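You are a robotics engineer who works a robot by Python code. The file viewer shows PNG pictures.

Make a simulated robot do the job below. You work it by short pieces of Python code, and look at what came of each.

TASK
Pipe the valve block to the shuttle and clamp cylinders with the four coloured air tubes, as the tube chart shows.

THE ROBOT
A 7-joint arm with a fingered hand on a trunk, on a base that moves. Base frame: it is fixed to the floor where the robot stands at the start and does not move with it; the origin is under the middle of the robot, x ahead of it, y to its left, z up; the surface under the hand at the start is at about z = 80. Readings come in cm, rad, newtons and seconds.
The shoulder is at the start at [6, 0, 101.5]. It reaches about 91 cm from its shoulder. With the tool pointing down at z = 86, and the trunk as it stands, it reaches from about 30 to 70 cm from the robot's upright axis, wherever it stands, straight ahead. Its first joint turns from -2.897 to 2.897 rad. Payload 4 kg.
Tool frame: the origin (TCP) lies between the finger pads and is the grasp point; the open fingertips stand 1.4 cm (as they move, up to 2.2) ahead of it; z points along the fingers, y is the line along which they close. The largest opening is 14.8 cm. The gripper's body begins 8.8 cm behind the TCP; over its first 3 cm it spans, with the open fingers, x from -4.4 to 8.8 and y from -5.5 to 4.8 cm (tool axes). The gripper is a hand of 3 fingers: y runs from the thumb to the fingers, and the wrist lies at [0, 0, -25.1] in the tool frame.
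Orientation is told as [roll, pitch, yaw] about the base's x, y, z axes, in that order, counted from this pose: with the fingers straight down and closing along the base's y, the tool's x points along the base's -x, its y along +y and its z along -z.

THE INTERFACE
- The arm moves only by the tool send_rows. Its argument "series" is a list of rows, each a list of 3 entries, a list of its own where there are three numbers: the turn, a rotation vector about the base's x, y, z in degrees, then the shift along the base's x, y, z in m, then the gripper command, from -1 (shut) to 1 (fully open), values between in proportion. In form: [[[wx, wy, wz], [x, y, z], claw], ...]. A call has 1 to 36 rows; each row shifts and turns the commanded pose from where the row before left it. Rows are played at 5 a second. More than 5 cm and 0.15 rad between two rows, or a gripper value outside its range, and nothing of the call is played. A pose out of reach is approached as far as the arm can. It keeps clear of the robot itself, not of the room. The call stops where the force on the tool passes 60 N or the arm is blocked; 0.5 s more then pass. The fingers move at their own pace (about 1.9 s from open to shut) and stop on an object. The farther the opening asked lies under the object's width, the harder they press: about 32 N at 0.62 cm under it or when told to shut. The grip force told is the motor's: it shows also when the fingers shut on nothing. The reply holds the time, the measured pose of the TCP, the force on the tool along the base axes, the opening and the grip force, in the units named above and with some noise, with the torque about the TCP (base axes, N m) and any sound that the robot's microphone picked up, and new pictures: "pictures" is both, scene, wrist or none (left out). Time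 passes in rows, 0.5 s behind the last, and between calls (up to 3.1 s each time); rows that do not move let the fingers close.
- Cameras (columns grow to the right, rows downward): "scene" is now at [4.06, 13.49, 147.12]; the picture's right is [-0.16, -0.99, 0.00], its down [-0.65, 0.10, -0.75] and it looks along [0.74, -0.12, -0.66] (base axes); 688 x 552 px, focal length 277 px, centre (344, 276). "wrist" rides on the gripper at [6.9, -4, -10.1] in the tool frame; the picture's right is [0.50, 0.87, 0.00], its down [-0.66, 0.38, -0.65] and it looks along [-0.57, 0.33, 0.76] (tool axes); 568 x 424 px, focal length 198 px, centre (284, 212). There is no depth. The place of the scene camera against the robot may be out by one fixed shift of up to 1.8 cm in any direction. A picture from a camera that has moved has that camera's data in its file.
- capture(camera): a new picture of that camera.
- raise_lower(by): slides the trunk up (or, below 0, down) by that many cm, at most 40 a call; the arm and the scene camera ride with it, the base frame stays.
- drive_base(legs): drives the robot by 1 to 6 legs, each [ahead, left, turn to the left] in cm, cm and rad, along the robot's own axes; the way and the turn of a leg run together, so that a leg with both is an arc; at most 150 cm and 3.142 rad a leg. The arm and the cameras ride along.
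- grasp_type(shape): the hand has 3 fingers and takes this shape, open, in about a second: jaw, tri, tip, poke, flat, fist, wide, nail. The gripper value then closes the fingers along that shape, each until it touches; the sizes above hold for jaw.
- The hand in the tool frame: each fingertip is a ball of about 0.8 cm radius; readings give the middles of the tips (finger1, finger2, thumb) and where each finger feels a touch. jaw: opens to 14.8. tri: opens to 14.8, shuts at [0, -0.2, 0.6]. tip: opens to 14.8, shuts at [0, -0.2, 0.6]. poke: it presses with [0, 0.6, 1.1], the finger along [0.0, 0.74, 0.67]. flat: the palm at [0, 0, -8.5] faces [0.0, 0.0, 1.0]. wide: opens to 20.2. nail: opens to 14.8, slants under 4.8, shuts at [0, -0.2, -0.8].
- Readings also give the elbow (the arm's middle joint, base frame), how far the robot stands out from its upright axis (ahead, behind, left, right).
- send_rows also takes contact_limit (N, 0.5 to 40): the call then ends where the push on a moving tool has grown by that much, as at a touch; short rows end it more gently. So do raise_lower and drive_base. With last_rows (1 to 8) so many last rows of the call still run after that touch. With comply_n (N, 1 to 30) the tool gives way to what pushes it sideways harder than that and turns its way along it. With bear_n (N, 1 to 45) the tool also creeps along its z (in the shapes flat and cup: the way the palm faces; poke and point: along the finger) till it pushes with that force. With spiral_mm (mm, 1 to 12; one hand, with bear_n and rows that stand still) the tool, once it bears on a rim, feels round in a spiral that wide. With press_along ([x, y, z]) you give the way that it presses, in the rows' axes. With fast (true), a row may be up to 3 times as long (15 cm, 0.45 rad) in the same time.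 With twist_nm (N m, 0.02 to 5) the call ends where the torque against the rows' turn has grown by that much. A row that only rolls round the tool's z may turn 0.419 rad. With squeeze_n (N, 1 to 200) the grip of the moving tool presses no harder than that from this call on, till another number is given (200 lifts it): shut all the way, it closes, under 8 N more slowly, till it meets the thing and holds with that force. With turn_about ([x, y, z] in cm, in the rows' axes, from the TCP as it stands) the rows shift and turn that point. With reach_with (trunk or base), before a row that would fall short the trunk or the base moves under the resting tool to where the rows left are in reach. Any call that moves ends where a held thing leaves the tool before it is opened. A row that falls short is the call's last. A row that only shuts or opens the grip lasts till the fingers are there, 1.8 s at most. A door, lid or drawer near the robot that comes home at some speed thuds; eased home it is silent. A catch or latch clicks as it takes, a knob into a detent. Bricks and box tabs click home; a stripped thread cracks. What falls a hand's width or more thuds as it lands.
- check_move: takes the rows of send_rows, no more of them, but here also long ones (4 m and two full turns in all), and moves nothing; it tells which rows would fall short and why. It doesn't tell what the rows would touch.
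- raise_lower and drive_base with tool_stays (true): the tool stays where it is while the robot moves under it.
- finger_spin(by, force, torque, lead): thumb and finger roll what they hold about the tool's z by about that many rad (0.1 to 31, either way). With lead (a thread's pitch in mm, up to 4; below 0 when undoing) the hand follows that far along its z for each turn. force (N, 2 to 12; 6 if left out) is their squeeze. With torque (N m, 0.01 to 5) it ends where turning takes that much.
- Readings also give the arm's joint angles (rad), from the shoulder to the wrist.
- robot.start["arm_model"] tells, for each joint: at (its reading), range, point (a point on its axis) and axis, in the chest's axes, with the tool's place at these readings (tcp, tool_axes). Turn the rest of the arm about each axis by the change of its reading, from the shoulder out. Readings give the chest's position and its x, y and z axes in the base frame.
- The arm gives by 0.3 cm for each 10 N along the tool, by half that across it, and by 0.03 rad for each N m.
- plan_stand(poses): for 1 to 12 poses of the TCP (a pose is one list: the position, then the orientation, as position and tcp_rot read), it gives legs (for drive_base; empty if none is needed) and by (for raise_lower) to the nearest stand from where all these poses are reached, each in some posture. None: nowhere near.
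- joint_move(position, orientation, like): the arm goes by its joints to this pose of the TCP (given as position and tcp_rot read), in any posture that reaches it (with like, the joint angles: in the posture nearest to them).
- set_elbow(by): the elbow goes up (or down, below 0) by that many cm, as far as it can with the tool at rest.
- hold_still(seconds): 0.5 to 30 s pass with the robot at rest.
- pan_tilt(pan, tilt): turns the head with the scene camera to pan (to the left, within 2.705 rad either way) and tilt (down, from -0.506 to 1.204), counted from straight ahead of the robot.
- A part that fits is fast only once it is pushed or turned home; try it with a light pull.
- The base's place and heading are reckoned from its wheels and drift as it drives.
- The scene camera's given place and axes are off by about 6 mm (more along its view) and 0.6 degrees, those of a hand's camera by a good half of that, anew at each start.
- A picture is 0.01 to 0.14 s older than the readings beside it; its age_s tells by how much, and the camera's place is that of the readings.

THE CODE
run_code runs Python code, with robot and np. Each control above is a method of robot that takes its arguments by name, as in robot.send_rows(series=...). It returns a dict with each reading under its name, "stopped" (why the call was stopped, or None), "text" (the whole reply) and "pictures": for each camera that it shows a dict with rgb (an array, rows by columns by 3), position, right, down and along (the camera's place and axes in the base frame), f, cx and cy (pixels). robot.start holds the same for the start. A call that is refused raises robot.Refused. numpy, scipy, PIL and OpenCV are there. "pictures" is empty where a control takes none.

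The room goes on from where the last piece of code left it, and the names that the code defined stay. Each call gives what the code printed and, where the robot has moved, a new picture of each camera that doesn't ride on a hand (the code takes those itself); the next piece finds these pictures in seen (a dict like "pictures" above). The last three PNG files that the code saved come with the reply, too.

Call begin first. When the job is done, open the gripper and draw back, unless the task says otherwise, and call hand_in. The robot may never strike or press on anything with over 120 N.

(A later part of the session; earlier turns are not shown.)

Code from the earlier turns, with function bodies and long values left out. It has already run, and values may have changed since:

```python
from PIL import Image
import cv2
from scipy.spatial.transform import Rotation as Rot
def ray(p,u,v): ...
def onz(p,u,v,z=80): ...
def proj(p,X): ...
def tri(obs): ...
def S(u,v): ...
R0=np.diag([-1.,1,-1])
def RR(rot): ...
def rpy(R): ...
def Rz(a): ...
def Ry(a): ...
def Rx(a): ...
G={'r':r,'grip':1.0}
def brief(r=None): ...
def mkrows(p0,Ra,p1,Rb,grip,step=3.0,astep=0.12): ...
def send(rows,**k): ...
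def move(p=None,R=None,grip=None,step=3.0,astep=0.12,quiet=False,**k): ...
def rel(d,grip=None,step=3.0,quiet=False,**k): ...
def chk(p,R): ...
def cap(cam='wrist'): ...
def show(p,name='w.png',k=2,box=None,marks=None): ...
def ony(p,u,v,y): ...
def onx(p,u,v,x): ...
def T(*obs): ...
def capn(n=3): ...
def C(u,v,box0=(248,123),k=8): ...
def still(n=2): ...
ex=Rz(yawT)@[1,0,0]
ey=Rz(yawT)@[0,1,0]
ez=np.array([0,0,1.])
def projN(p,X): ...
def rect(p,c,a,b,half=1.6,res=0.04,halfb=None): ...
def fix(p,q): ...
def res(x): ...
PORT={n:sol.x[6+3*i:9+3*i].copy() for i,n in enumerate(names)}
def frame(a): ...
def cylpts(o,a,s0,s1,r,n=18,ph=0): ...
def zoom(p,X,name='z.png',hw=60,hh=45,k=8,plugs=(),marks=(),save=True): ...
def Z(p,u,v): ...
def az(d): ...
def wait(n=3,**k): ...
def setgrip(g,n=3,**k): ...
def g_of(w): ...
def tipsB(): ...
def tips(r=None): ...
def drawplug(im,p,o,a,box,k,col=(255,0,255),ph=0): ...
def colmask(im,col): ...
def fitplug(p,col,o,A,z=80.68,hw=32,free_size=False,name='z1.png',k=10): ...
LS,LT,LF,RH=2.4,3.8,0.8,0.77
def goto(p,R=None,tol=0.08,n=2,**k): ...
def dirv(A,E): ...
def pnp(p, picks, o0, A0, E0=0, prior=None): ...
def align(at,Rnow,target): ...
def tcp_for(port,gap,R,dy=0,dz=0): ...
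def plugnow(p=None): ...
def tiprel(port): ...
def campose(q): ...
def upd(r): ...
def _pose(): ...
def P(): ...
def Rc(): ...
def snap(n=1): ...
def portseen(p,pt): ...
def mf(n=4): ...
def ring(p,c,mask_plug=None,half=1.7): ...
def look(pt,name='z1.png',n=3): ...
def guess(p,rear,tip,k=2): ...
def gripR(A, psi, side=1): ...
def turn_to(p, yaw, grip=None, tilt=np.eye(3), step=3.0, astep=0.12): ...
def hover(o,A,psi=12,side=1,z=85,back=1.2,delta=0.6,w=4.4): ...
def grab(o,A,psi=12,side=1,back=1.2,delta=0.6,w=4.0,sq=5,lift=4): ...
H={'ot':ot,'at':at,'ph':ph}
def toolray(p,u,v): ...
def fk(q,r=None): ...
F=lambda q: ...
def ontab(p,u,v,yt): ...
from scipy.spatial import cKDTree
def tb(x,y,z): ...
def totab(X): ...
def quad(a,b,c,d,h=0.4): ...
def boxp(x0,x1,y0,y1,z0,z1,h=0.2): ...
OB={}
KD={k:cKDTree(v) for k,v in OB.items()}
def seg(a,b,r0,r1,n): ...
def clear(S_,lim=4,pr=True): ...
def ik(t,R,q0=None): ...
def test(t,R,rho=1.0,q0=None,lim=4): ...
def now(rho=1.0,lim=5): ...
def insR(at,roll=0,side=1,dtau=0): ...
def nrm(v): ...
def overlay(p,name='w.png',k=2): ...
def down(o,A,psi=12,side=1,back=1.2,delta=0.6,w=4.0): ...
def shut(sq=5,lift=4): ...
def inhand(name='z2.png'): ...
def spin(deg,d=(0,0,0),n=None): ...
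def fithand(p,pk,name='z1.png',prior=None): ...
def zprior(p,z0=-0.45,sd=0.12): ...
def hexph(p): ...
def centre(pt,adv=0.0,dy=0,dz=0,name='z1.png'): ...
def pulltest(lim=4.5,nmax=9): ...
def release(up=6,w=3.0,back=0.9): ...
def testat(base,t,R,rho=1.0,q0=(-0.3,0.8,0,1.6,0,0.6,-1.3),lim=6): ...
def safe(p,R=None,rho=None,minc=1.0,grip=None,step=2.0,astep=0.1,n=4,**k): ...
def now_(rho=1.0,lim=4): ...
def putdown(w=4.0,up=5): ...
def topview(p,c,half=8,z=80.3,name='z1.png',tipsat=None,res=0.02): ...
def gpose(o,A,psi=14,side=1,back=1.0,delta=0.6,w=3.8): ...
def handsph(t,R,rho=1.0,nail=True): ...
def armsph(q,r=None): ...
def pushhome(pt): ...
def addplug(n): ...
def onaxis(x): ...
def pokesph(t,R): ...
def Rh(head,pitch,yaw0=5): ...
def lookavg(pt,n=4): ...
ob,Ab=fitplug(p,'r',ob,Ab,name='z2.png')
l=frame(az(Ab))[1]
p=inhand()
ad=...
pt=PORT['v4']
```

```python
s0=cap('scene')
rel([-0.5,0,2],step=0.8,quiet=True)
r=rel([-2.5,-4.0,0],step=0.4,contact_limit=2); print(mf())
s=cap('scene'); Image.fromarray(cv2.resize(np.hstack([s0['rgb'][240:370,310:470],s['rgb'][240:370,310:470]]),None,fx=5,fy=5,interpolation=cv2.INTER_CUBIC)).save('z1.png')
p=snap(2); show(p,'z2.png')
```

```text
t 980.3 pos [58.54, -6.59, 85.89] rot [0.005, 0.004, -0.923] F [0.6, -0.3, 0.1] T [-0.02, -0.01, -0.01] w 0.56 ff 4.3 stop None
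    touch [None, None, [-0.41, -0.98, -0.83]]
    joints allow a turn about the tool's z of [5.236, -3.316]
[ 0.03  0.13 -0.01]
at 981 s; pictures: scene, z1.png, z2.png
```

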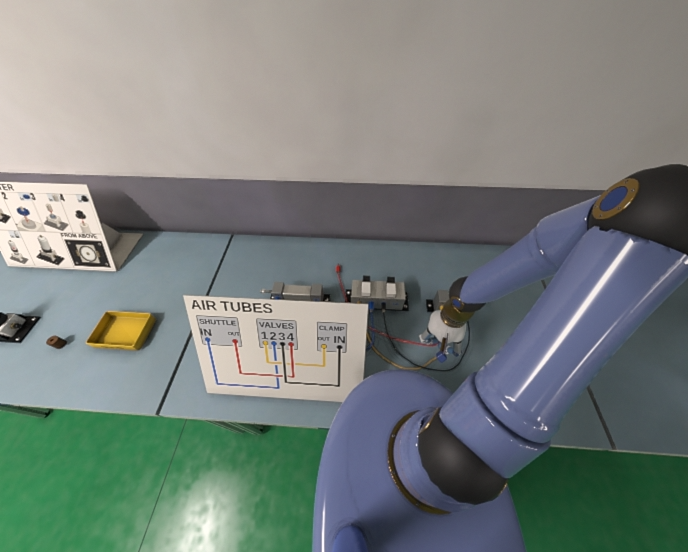

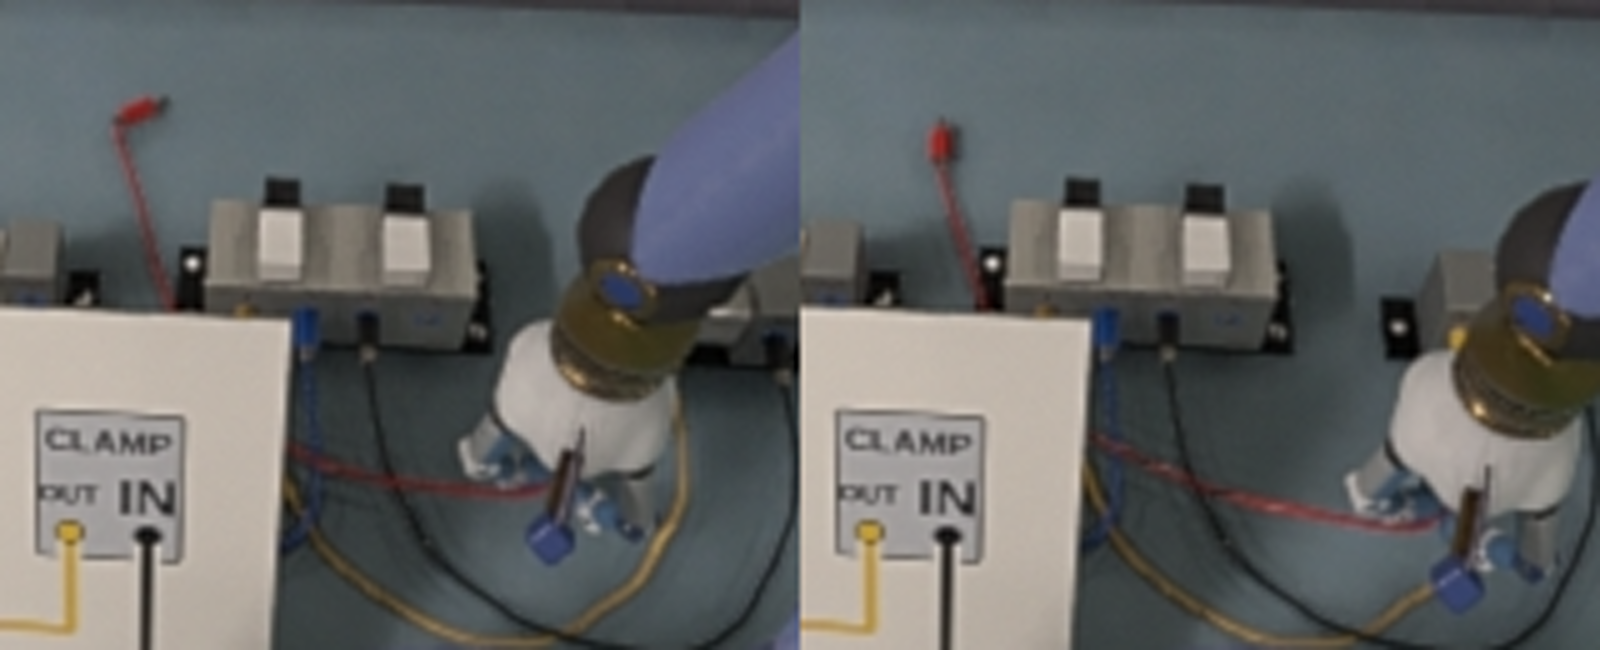

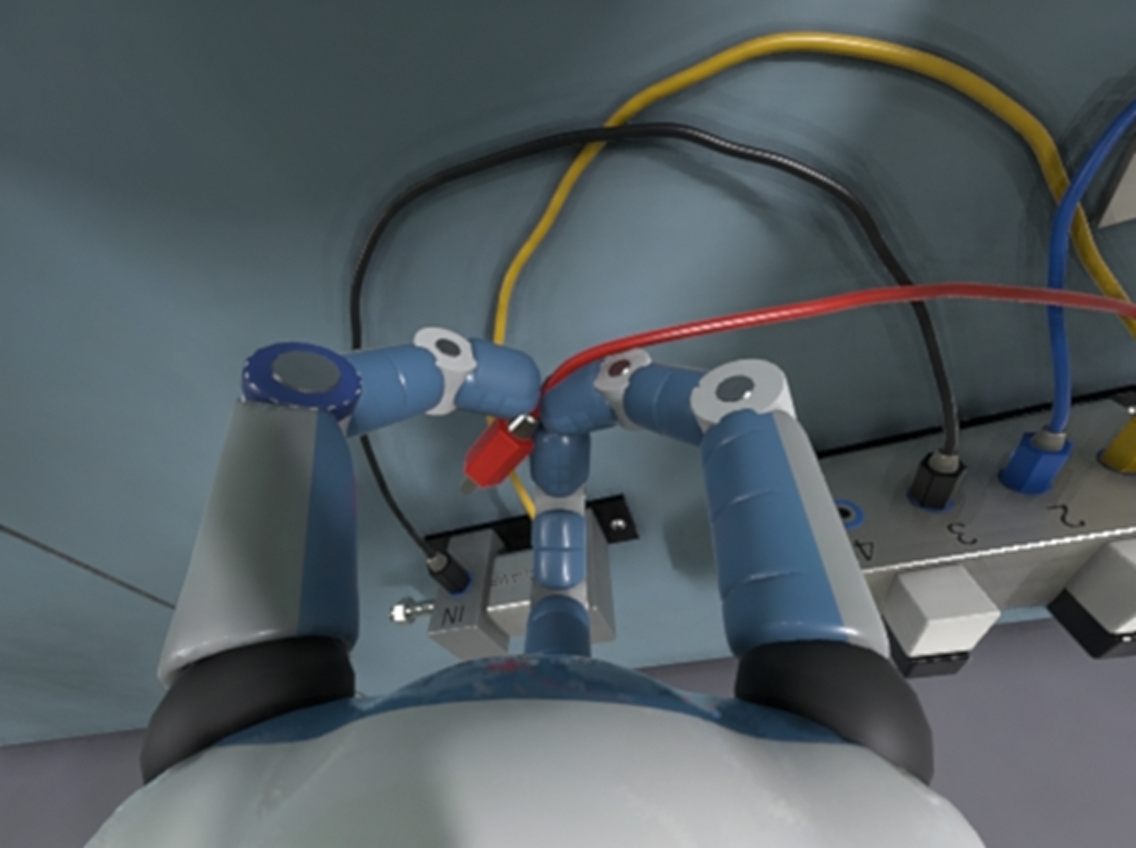

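```python
Ri=insR(H['at'],38,1,0)
safe([59,-3,87],Rx(20)@Rz(-22)@R0,rho=0.9,step=0.8,astep=0.06)
safe(tcp_for(pt,4.0,Ri,dy=-1,dz=2.5),Ri,rho=0.9,step=0.8,astep=0.06)
safe(tcp_for(pt,1.4,Ri),Ri,rho=0.9,step=0.6,contact_limit=3)
wait(2); tips(); print(mf())
p=inhand(); show(p,'z3.png'); look(pt);
```

```text
at [59.1  -3.05 86.96] path {} | now {} elbow [40.37, -23.04, 134.87] 
at [62.48  3.19 86.39] path {} | now {} elbow [38.6, -28.72, 123.63] 
at [65.24  4.22 83.79] path {'f2-valve': 1.9, 'f2-pv3': 2.2, 'f1-pv3': 3.5, 'th-pv3': 3.7} | now {'f1-pv3': 3.4, 'f2-valve': 2.0, 'f2-pv3': 2.0, 'th-pv3': 3.6} elbow [42.71, -28.32, 121.61] 
   tips [[0.17, 0.22, -0.79], [-1.08, 0.58, -0.89], [-0.03, -1.46, -0.87]] touch [None, None, [-0.37, -0.88, -0.89]]
[ 0.02 -0.17 -0.38]
ring [71.93  2.98 83.98] score 0.98 model tip rel [-1.38  0.06 -0.12]
at 990 s; pictures: scene, z2.png, z3.png, z1.png
```

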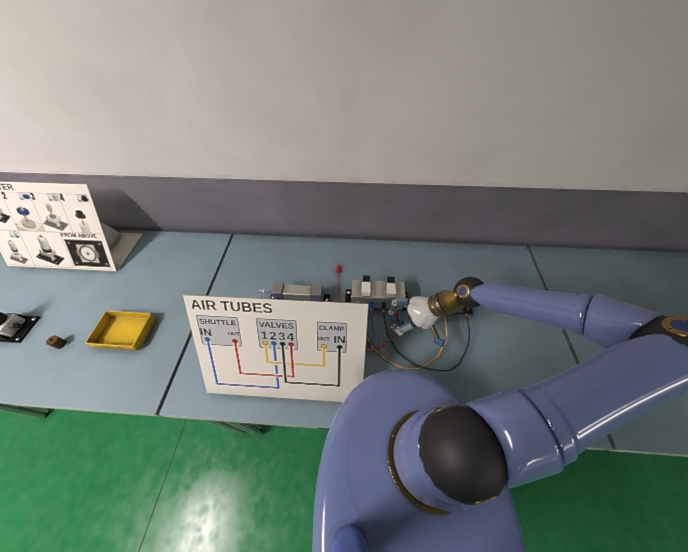

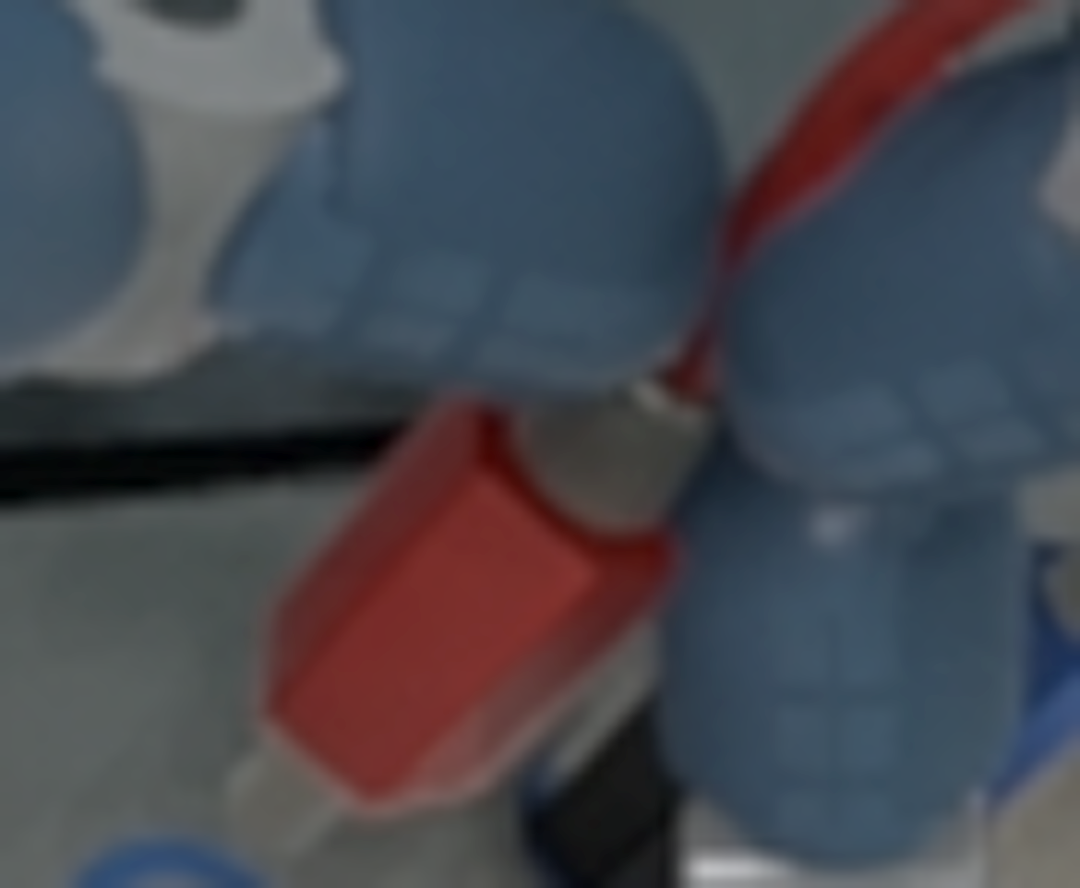

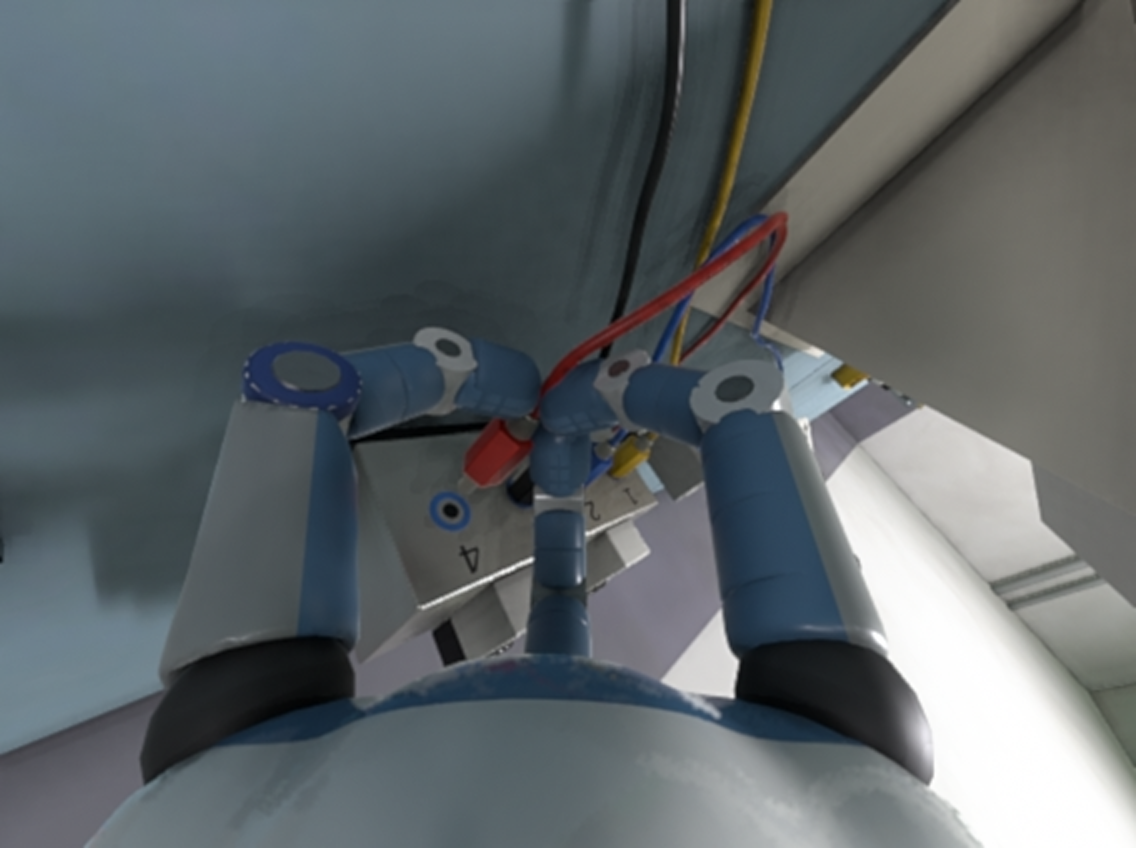

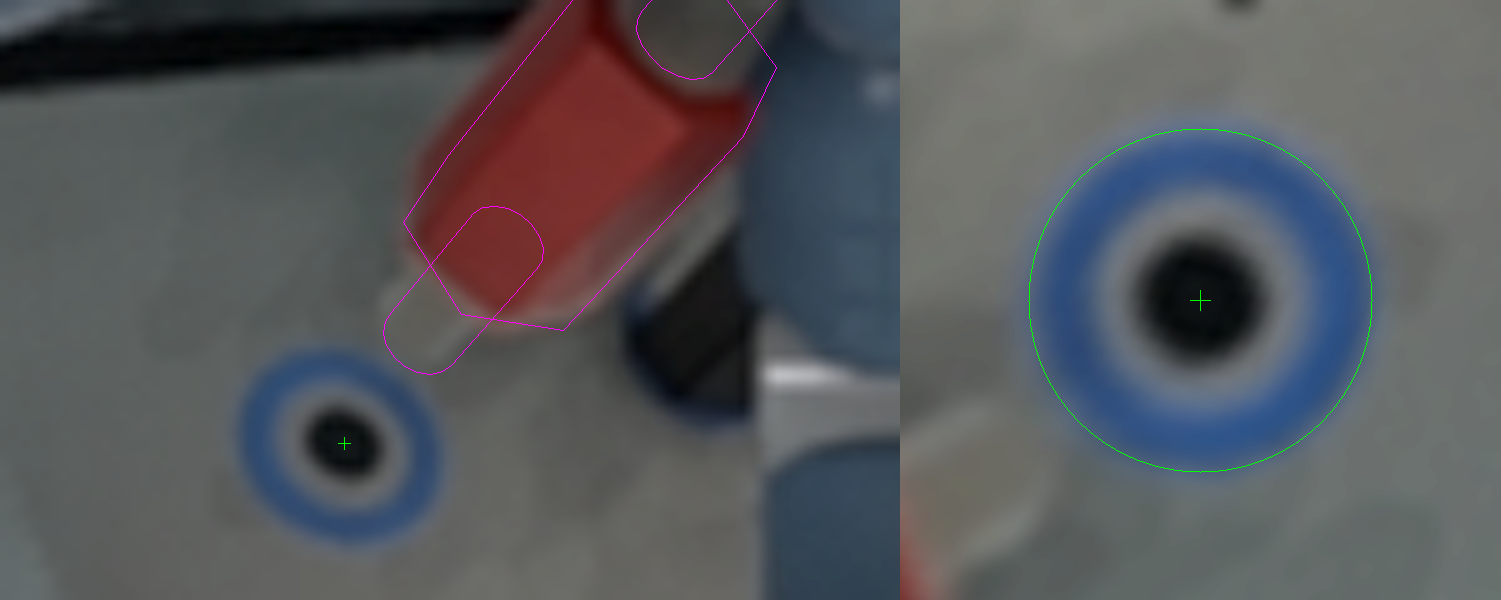

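```python
pk=[(LS,0,270,615),(LS,1,262,715),(LS,2,368,813),(LS,3,478,795),(0,0,450,398),(0,1,480,468),(0,2,597,570),(0,3,682,568)]
fithand(p,pk,name=None,prior=zprior(p,-0.7,1.0))
fithand(p,pk,name='z2.png',prior=zprior(p,-0.7,0.12))
for roll,dt in ((38,0),(45,0),(50,0),(45,3),(50,3)):
    Ri=insR(H['at'],roll,1,dt); print(roll,dt,end=' '); test(tcp_for(pt,-1.45,Ri),Ri,0.9)
```

```text
rear [67.19  3.68 83.66] az -5.7 el 0.2 rms 0.84 sd [0.13 0.11 0.07 0.82 0.61]
 in tool: rear [-1.87 -0.6  -0.1 ] axis [-0.99 -0.12  0.  ] tip [-5.59 -1.04 -0.09]
 angle from finger2 36.7 tau 0.1 rear ahead 1.92
rear [66.88  3.42 83.83] az -4.3 el -0.8 rms 0.91 sd [0.08 0.07 0.05 0.66 0.53]
 in tool: rear [-1.57 -0.69 -0.42] axis [-0.99 -0.11  0.03] tip [-5.3  -1.09 -0.3 ]
 angle from finger2 36.1 tau 1.7 rear ahead 1.63
38 0 ik err 0.00 [ 1.27  1.36  1.06  2.08 -0.9   0.62 -1.35] elbow [ 43.83 -28.05 120.55] clear {'palm-valve': 3.9, 'f1-pv3': 2.4, 'f2-valve': -0.8, 'f2-pv3': 1.7, 'th-valve': 2.9, 'th-pv3': 3.0}
45 0 ik err 0.00 [ 1.35  1.49  1.1   2.03 -0.83  0.69 -1.48] elbow [ 41.55 -29.29 116.52] clear {'palm-valve': 3.9, 'palm-clamp': 3.7, 'f1-pv3': 2.5, 'f2-valve': -0.4, 'f2-pv3': 1.9, 'th-valve': 2.9, 'th-pv3': 3.0}
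50 0 ik err 0.00 [ 1.39  1.57  1.12  1.99 -0.79  0.75 -1.57] elbow [ 40.13 -29.7  113.76] clear {'palm-valve': 3.9, 'palm-clamp': 2.8, 'f1-pv3': 2.5, 'f2-valve': 0.0, 'f2-pv3': 2.0, 'th-valve': 2.9, 'th-pv3': 3.0}
45 3 ik err 0.00 [ 1.36  1.48  1.08  2.07 -0.87  0.62 -1.46] elbow [ 40.91 -29.49 116.69] clear {'palm-valve': 3.9, 'palm-clamp': 4.0, 'f1-pv3': 2.2, 'f2-valve': -0.3, 'f2-pv3': 1.7, 'th-valve': 2.9, 'th-pv3': 2.8}
50 3 ik err 0.00 [ 1.41  1.57  1.1   2.03 -0.83  0.68 -1.55] elbow [ 39.32 -29.91 113.74] clear {'palm-valve': 3.9, 'palm-clamp': 3.2, 'f1-pv3': 2.3, 'f2-valve': 0.1, 'f2-pv3': 1.8, 'th-valve': 2.9, 'th-pv3': 2.8}
at 990 s; pictures: z2.png
```

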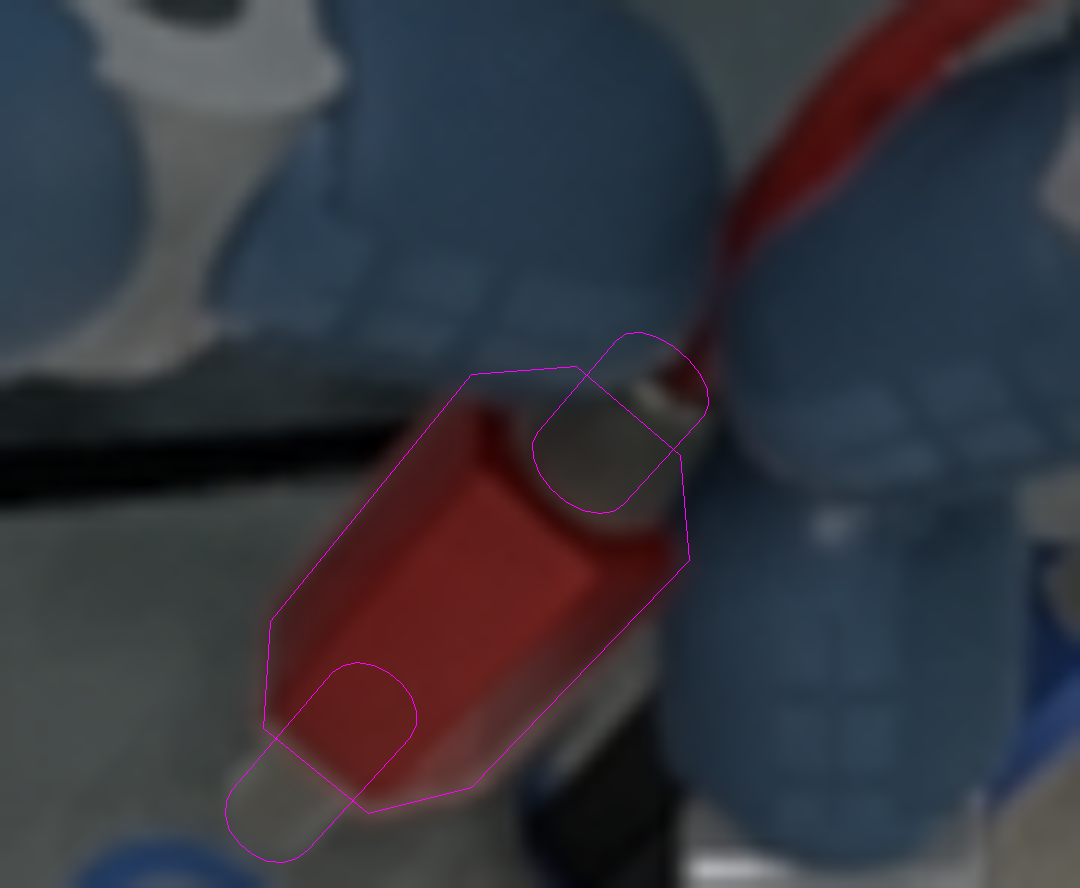

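```python
pk=[q for q in pk if not (q[0]==0 and q[1]==0)]
fithand(p,pk,name=None,prior=zprior(p,-0.7,1.0))
fithand(p,pk,name='z2.png',prior=zprior(p,-0.65,0.12))
for roll,dt in ((38,0),(45,0),(50,0),(54,0)):
    Ri=insR(H['at'],roll,1,dt); print(roll,dt,end=' '); test(tcp_for(pt,-1.45,Ri),Ri,0.9)
Ri=insR(H['at'],48,1,0)
safe(tcp_for(pt,1.2,Ri),Ri,rho=0.9,step=0.5,astep=0.05)
centre(pt,0.45); centre(pt,0.2); look(pt); 
```

```text
rear [66.9   3.5  83.82] az -5.8 el -0.4 rms 0.45 sd [0.14 0.12 0.08 0.89 0.6 ]
 in tool: rear [-1.59 -0.63 -0.35] axis [-0.99 -0.12  0.01] tip [-5.31 -1.1  -0.32]
 angle from finger2 37.2 tau 0.5 rear ahead 1.65
rear [66.73  3.35 83.91] az -5.0 el -0.9 rms 0.48 sd [0.09 0.08 0.05 0.7  0.52]
 in tool: rear [-1.43 -0.68 -0.53] axis [-0.99 -0.12  0.02] tip [-5.15 -1.13 -0.44]
 angle from finger2 36.8 tau 1.4 rear ahead 1.49
38 0 ik err 0.00 [ 1.26  1.37  1.07  2.07 -0.89  0.63 -1.37] elbow [ 44.03 -28.01 120.34] clear {'palm-valve': 3.7, 'f1-valve': 3.9, 'f1-pv3': 2.3, 'f2-valve': -0.9, 'f2-pv3': 1.6, 'th-valve': 2.7, 'th-pv3': 2.9}
45 0 ik err 0.00 [ 1.34  1.49  1.1   2.02 -0.83  0.7  -1.49] elbow [ 41.79 -29.22 116.36] clear {'palm-valve': 3.7, 'palm-clamp': 3.6, 'f1-valve': 3.9, 'f1-pv3': 2.4, 'f2-valve': -0.5, 'f2-pv3': 1.8, 'th-valve': 2.7, 'th-pv3': 2.9}
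50 0 ik err 0.00 [ 1.38  1.58  1.12  1.98 -0.79  0.76 -1.58] elbow [ 40.38 -29.62 113.62] clear {'palm-valve': 3.7, 'palm-clamp': 2.7, 'f1-valve': 3.9, 'f1-pv3': 2.5, 'f2-valve': -0.1, 'f2-pv3': 1.9, 'th-valve': 2.7, 'th-pv3': 2.9}
54 0 ik err 0.01 [ 1.41  1.64  1.13  1.94 -0.76  0.81 -1.64] elbow [ 39.4  -29.7  111.52] clear {'palm-valve': 3.7, 'palm-clamp': 2.1, 'palm-pcOUT': 3.4, 'f1-valve': 3.9, 'f1-pv3': 2.5, 'f2-valve': 0.1, 'f2-pv3': 2.0, 'th-valve': 2.7, 'th-pv3': 2.9}
at [65.52  3.96 84.32] path {'f1-pv3': 3.4, 'f2-valve': 1.8, 'f2-pv3': 2.0, 'th-pv3': 3.6} | now {'f1-pv3': 3.6, 'f2-valve': 1.9, 'f2-pv3': 2.7, 'th-pv3': 3.7} elbow [38.85, -29.79, 115.7] 
ring [71.93  3.   84.1 ] score 0.98 model tip rel [-1.23 -0.24  0.24]
ring [71.94  3.06 84.06] score 0.98 model tip rel [-0.73  0.01 -0.07]
ring [71.93  2.92 83.92] score 0.98 model tip rel [-0.48  0.04  0.  ]
at 992 s; pictures: scene, z2.png, z1.png
```

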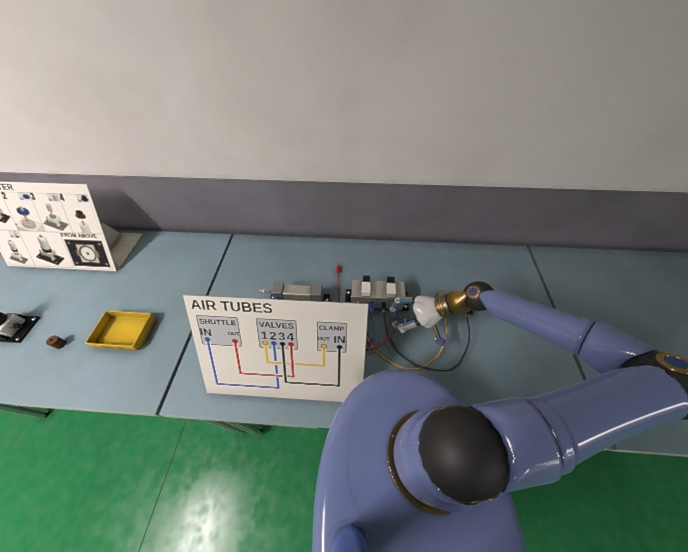

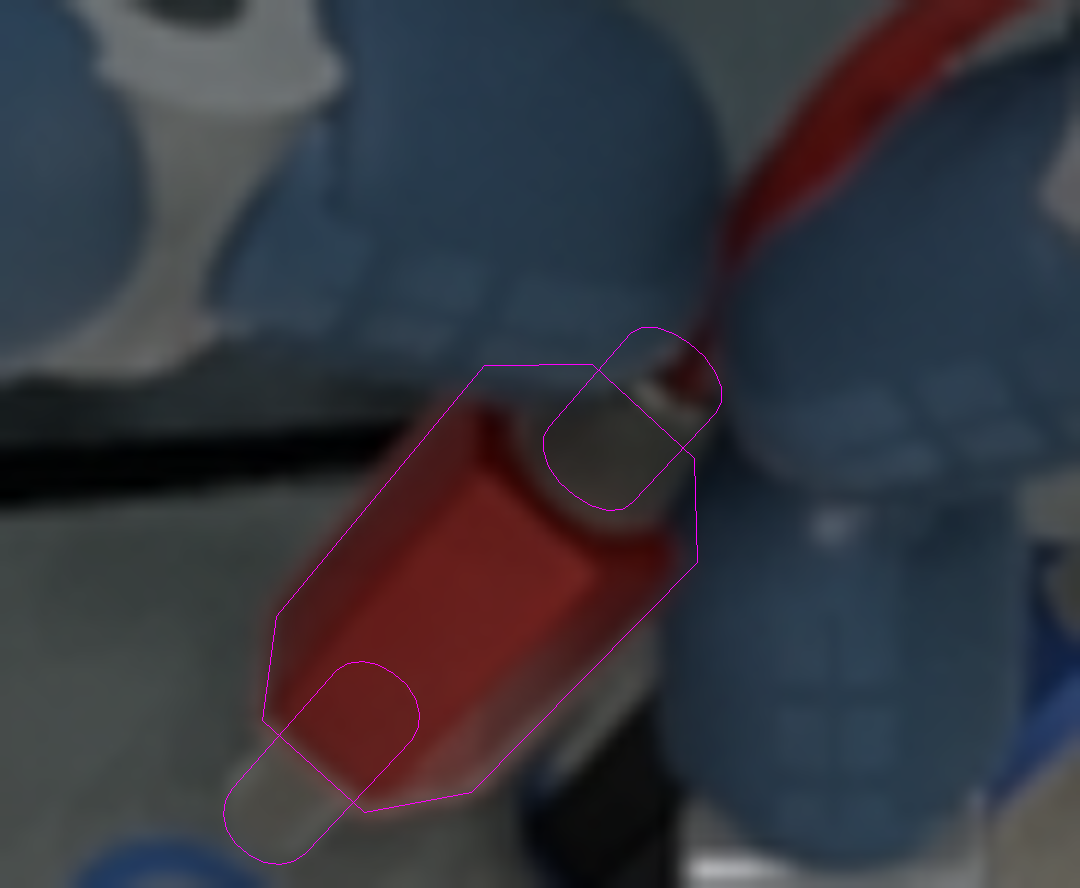

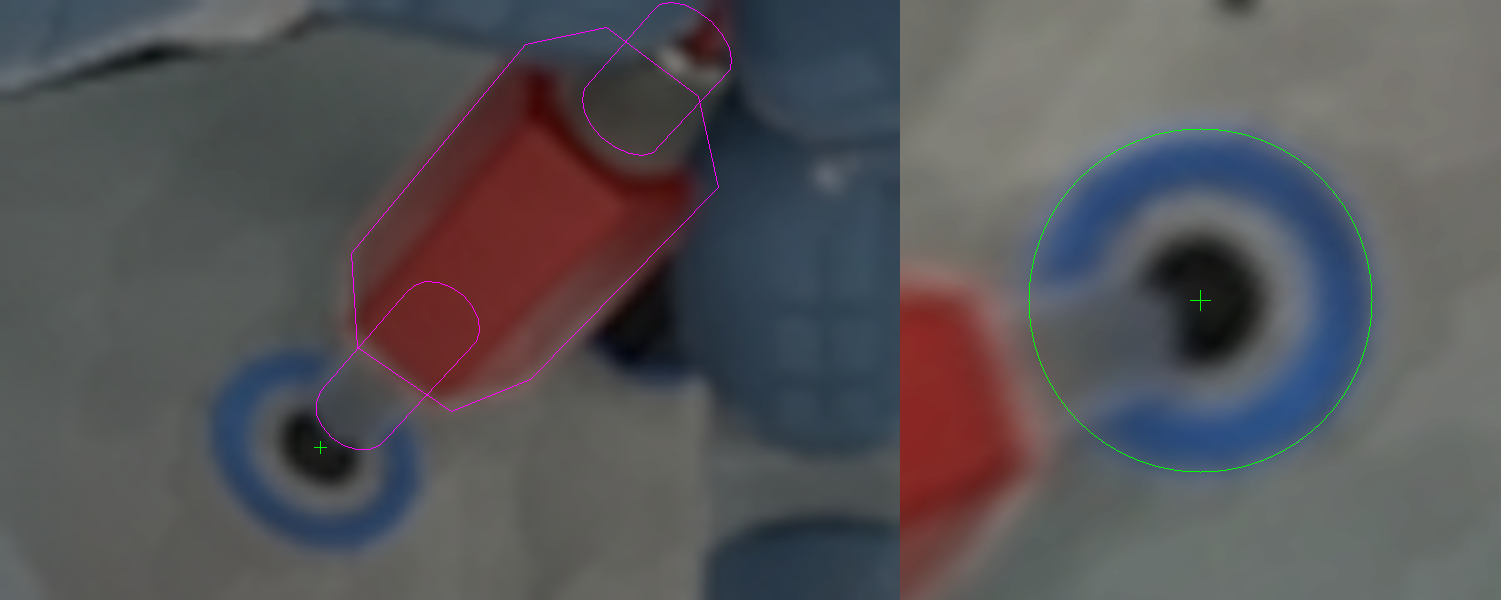

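```python
rel(-ey*0.06+ez*0.02,quiet=True)
r=rel(ex*1.2,step=0.1,contact_limit=2); tips(); print(mf()); now(0.9)
p,X,e=look(pt)
```

```text
t 995.0 pos [66.87, 4.05, 83.97] rot [0.833, -0.112, -0.009] F [-0.7, 0.2, -0.5] T [0.03, 0.0, -0.01] w 0.45 ff 4.7 stop stopped in row 9: the force on the tool changed by as much as was asked; the commanded pose now lies on the row's line, as far along as the tool got
    touch [None, None, [-0.32, -0.95, -0.78]]
    joints allow a turn about the tool's z of [6.109, -1.745]
    stopped in row 9 the force on the tool changed by as much as was asked; the commanded pose now lies on the row's line, as far along as the tool got
   tips [[0.18, 0.16, -0.82], [-1.0, 0.63, -0.78], [-0.04, -1.35, -0.82]] touch [None, None, [-0.32, -0.95, -0.78]]
[-1.15 -0.04 -0.07]
clear {'palm-valve': 4.3, 'palm-clamp': 3.8, 'palm-pcOUT': 4.9, 'f1-pv3': 2.7, 'f2-valve': 0.5, 'f2-pv3': 2.0, 'th-valve': 3.9, 'th-pv3': 3.2}
ring [71.93  2.92 84.08] score 0.98 model tip rel [ 0.22 -0.03 -0.03]
at 996 s; pictures: scene, z1.png
```

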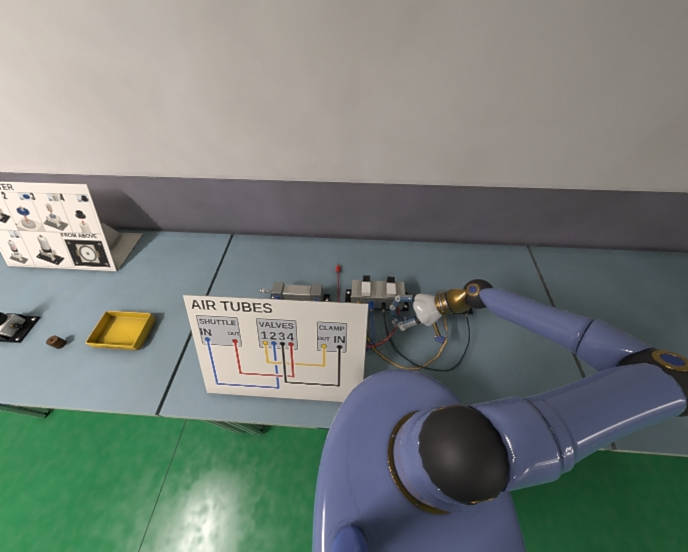

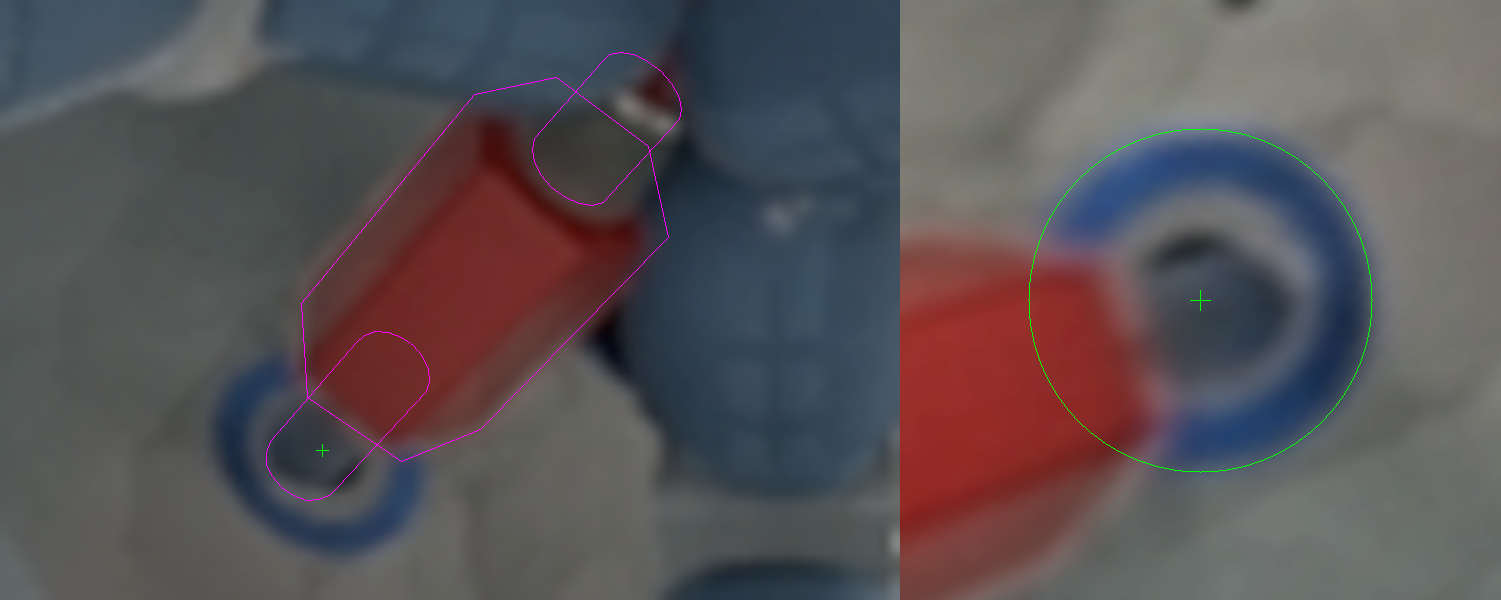

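```python
rel(-ex*0.2,quiet=True); rel(ey*0.15+ez*0.1,quiet=True); print(mf())
r=rel(ex*0.9,step=0.1,contact_limit=2); tips(); print(mf()); now(0.9)
p,X,e=look(pt)
```

```text
[-0.19 -0.1   0.03]
t 1000.0 pos [67.13, 4.08, 84.03] rot [0.833, -0.112, -0.009] F [-0.9, 0.1, -0.1] T [0.02, 0.0, 0.01] w 0.31 ff 5.2 stop stopped in row 7: the force on the tool changed by as much as was asked; the commanded pose now lies on the row's line, as far along as the tool got
    touch [None, None, [-0.37, -0.84, -0.78]]
    joints allow a turn about the tool's z of [6.109, -1.745]
    stopped in row 7 the force on the tool changed by as much as was asked; the commanded pose now lies on the row's line, as far along as the tool got
   tips [[0.08, 0.14, -0.8], [-1.0, 0.63, -0.78], [-0.01, -1.39, -0.74]] touch [None, None, [-0.37, -0.84, -0.78]]
[-0.47  0.06 -0.18]
clear {'palm-valve': 4.1, 'palm-clamp': 3.9, 'f1-valve': 5.0, 'f1-pv3': 2.4, 'f2-valve': 0.2, 'f2-pv3': 1.8, 'th-valve': 3.7, 'th-pv3': 2.9}
ring [71.94  3.14 84.1 ] score 0.97 model tip rel [0.39 0.03 0.04]
at 1001 s; pictures: scene, z1.png
```

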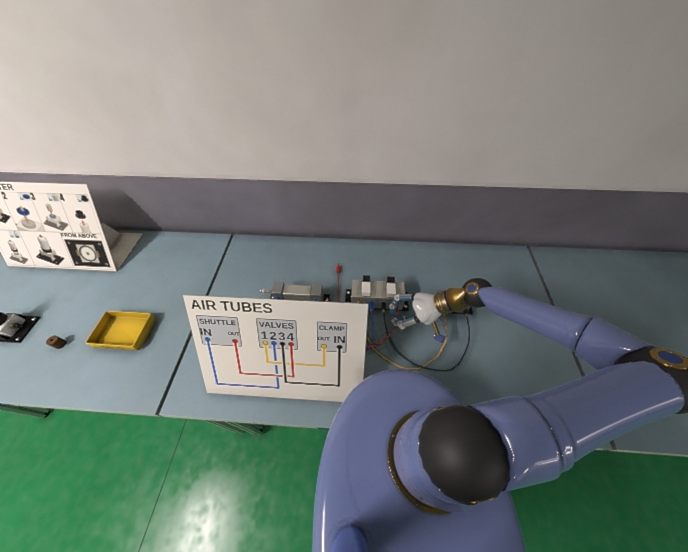

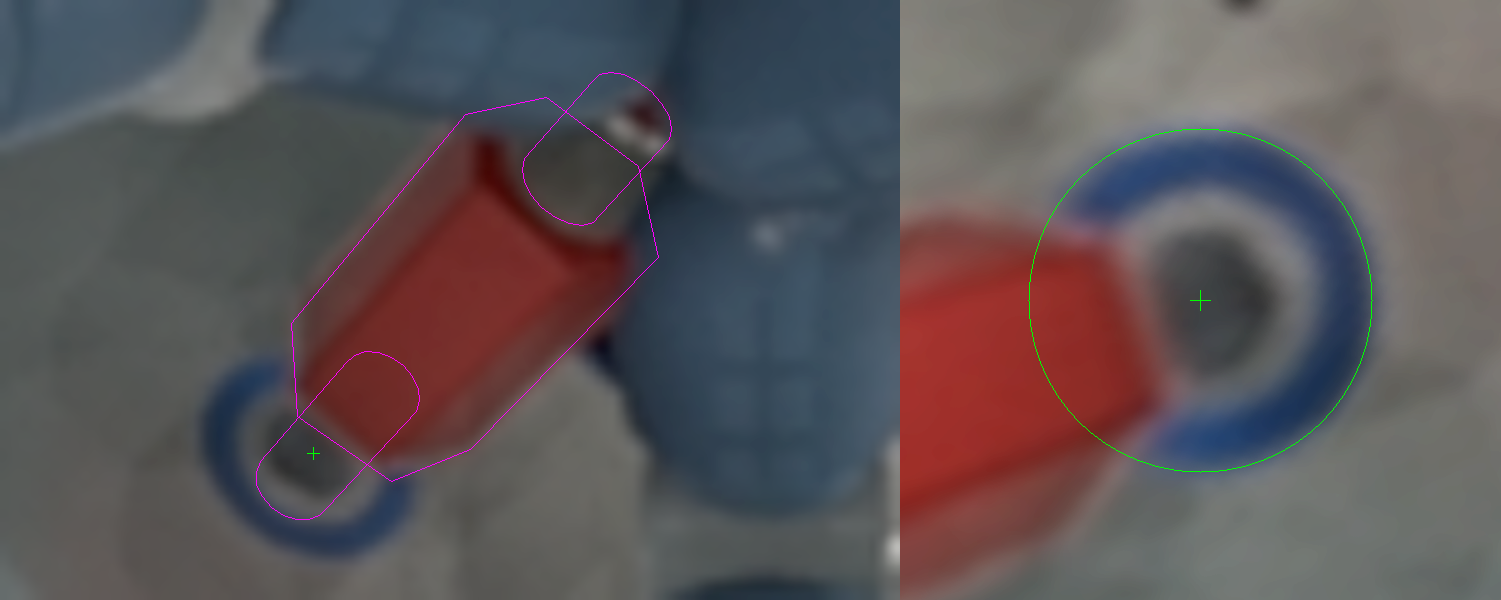

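```python
ta=Rc()@np.array([-1.43,-0.68,-0.55])
r=send([[list(map(float,ex*7/4)),[0,0,0],-1.0]]*4,turn_about=list(map(float,ta))); brief(); print(mf(),now_(0.9))
test(P()+ex*1.3,Rc(),0.9)
r=setgrip(-1,3,squeeze_n=13)
r=rel(ex*1.3,step=0.1,contact_limit=9); tips(); f=mf(); print(f,now_(0.9))
p=snap(4); _=zoom(p,pt-ex*1.5,'z2.png',hw=45,hh=37,k=12,marks=[pt]); show(p,'z1.png',k=4,box=(180,160,400,330))
```

```text
t 1002.2 pos [67.29, 4.21, 84.26] rot [0.958, -0.108, -0.024] F [-2.7, 0.6, -0.1] T [0.0, -0.01, 0.02] w 0.27 ff 8.5 stop None
    touch [None, None, [-0.38, -0.79, -0.86]]
    joints allow a turn about the tool's z of [6.109, -1.571]
[-2.24  0.18 -0.05] {'palm-clamp': 2.7, 'palm-pcOUT': 3.7, 'f1-pv3': 2.5, 'f2-valve': 0.5, 'f2-pv3': 2.1, 'th-valve': 3.6, 'th-pv3': 3.0}
ik err 0.00 [ 1.41  1.65  1.14  1.93 -0.74  0.82 -1.66] elbow [ 39.58 -29.59 111.18] clear {'palm-valve': 3.5, 'palm-clamp': 1.9, 'palm-pcOUT': 3.4, 'f1-valve': 3.5, 'f1-pv3': 2.3, 'f2-valve': -0.2, 'f2-pv3': 1.8, 'th-valve': 2.3, 'th-clamp': 4.0, 'th-pv3': 2.5}
t 1006.8 pos [67.97, 4.04, 84.06] rot [0.957, -0.108, -0.024] F [-4.4, 0.4, 0.0] T [0.0, -0.04, 0.0] w 0.18 ff 12.7 stop stopped in row 13: the force on the tool changed by as much as was asked; the commanded pose now lies on the row's line, as far along as the tool got
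    touch [None, None, [-0.41, -0.79, -0.77]]
    joints allow a turn about the tool's z of [6.109, -1.571]
    stopped in row 13 the force on the tool changed by as much as was asked; the commanded pose now lies on the row's line, as far along as the tool got
   tips [[0.06, 0.14, -0.71], [-0.85, 0.62, -0.82], [0.04, -1.23, -0.82]] touch [None, None, [-0.41, -0.79, -0.77]]
[-4.35 -0.07 -0.18] {'palm-valve': 3.8, 'palm-clamp': 2.2, 'palm-pcOUT': 3.5, 'f1-pv3': 2.4, 'f2-valve': 0.3, 'f2-pv3': 1.9, 'th-valve': 3.0, 'th-pv3': 2.8}
at 1008 s; pictures: scene, z2.png, z1.png
```

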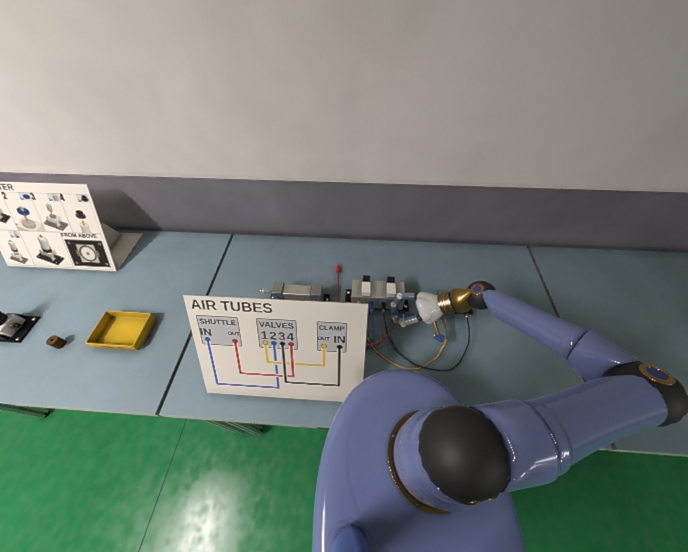

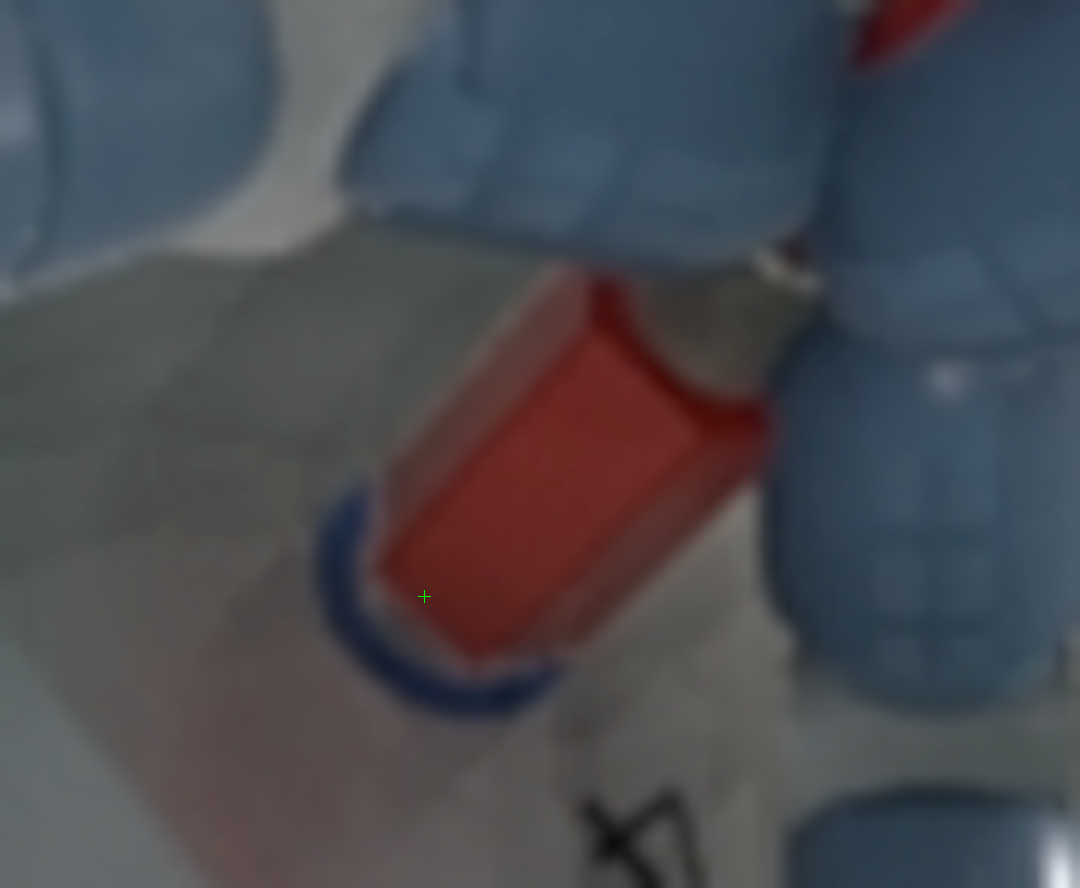

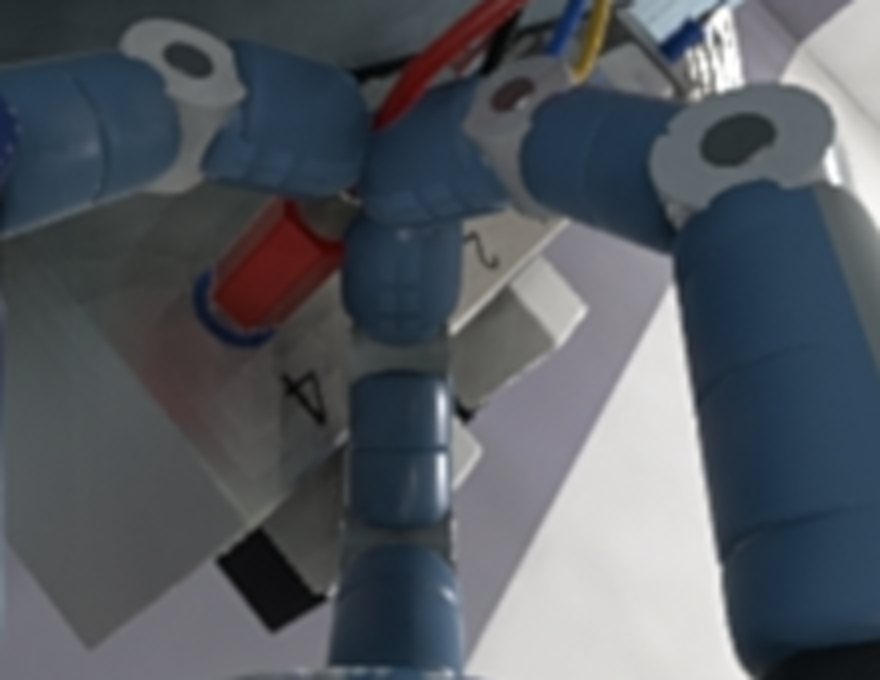

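```python
setgrip(-1,3,squeeze_n=15)
r=rel(ex*1.4,step=0.1,contact_limit=max(8,18.5+f[0])); tips(); f=mf(); print(f,now_(0.9))
p=snap(4); _=zoom(p,pt-ex*1.5,'z2.png',hw=45,hh=37,k=12,marks=[pt])
```

```text
t 1011.2 pos [68.29, 4.01, 84.28] rot [0.957, -0.109, -0.024] F [-5.3, 0.9, 0.3] T [0.03, -0.08, -0.06] w 0.15 ff 14.8 stop stopped in row 11: the force on the tool changed by as much as was asked; the commanded pose now lies on the row's line, as far along as the tool got
    touch [None, [-3.93, 1.5, -2.17], [-0.46, -0.82, -0.8]]
    joints allow a turn about the tool's z of [6.109, -1.571]
    heard snap
    stopped in row 11 the force on the tool changed by as much as was asked; the commanded pose now lies on the row's line, as far along as the tool got
   tips [[0.06, 0.14, -0.71], [-0.65, 0.52, -0.86], [0.04, -1.23, -0.82]] touch [None, [-3.93, 1.5, -2.17], [-0.46, -0.82, -0.8]]
[-4.06  0.25  0.34] {'palm-valve': 3.7, 'palm-clamp': 2.0, 'palm-pcOUT': 3.4, 'f1-valve': 3.9, 'f1-pv3': 2.5, 'f2-valve': 0.1, 'f2-pv3': 2.0, 'th-valve': 2.6, 'th-pv3': 2.8}
at 1012 s; pictures: scene, z2.png
```

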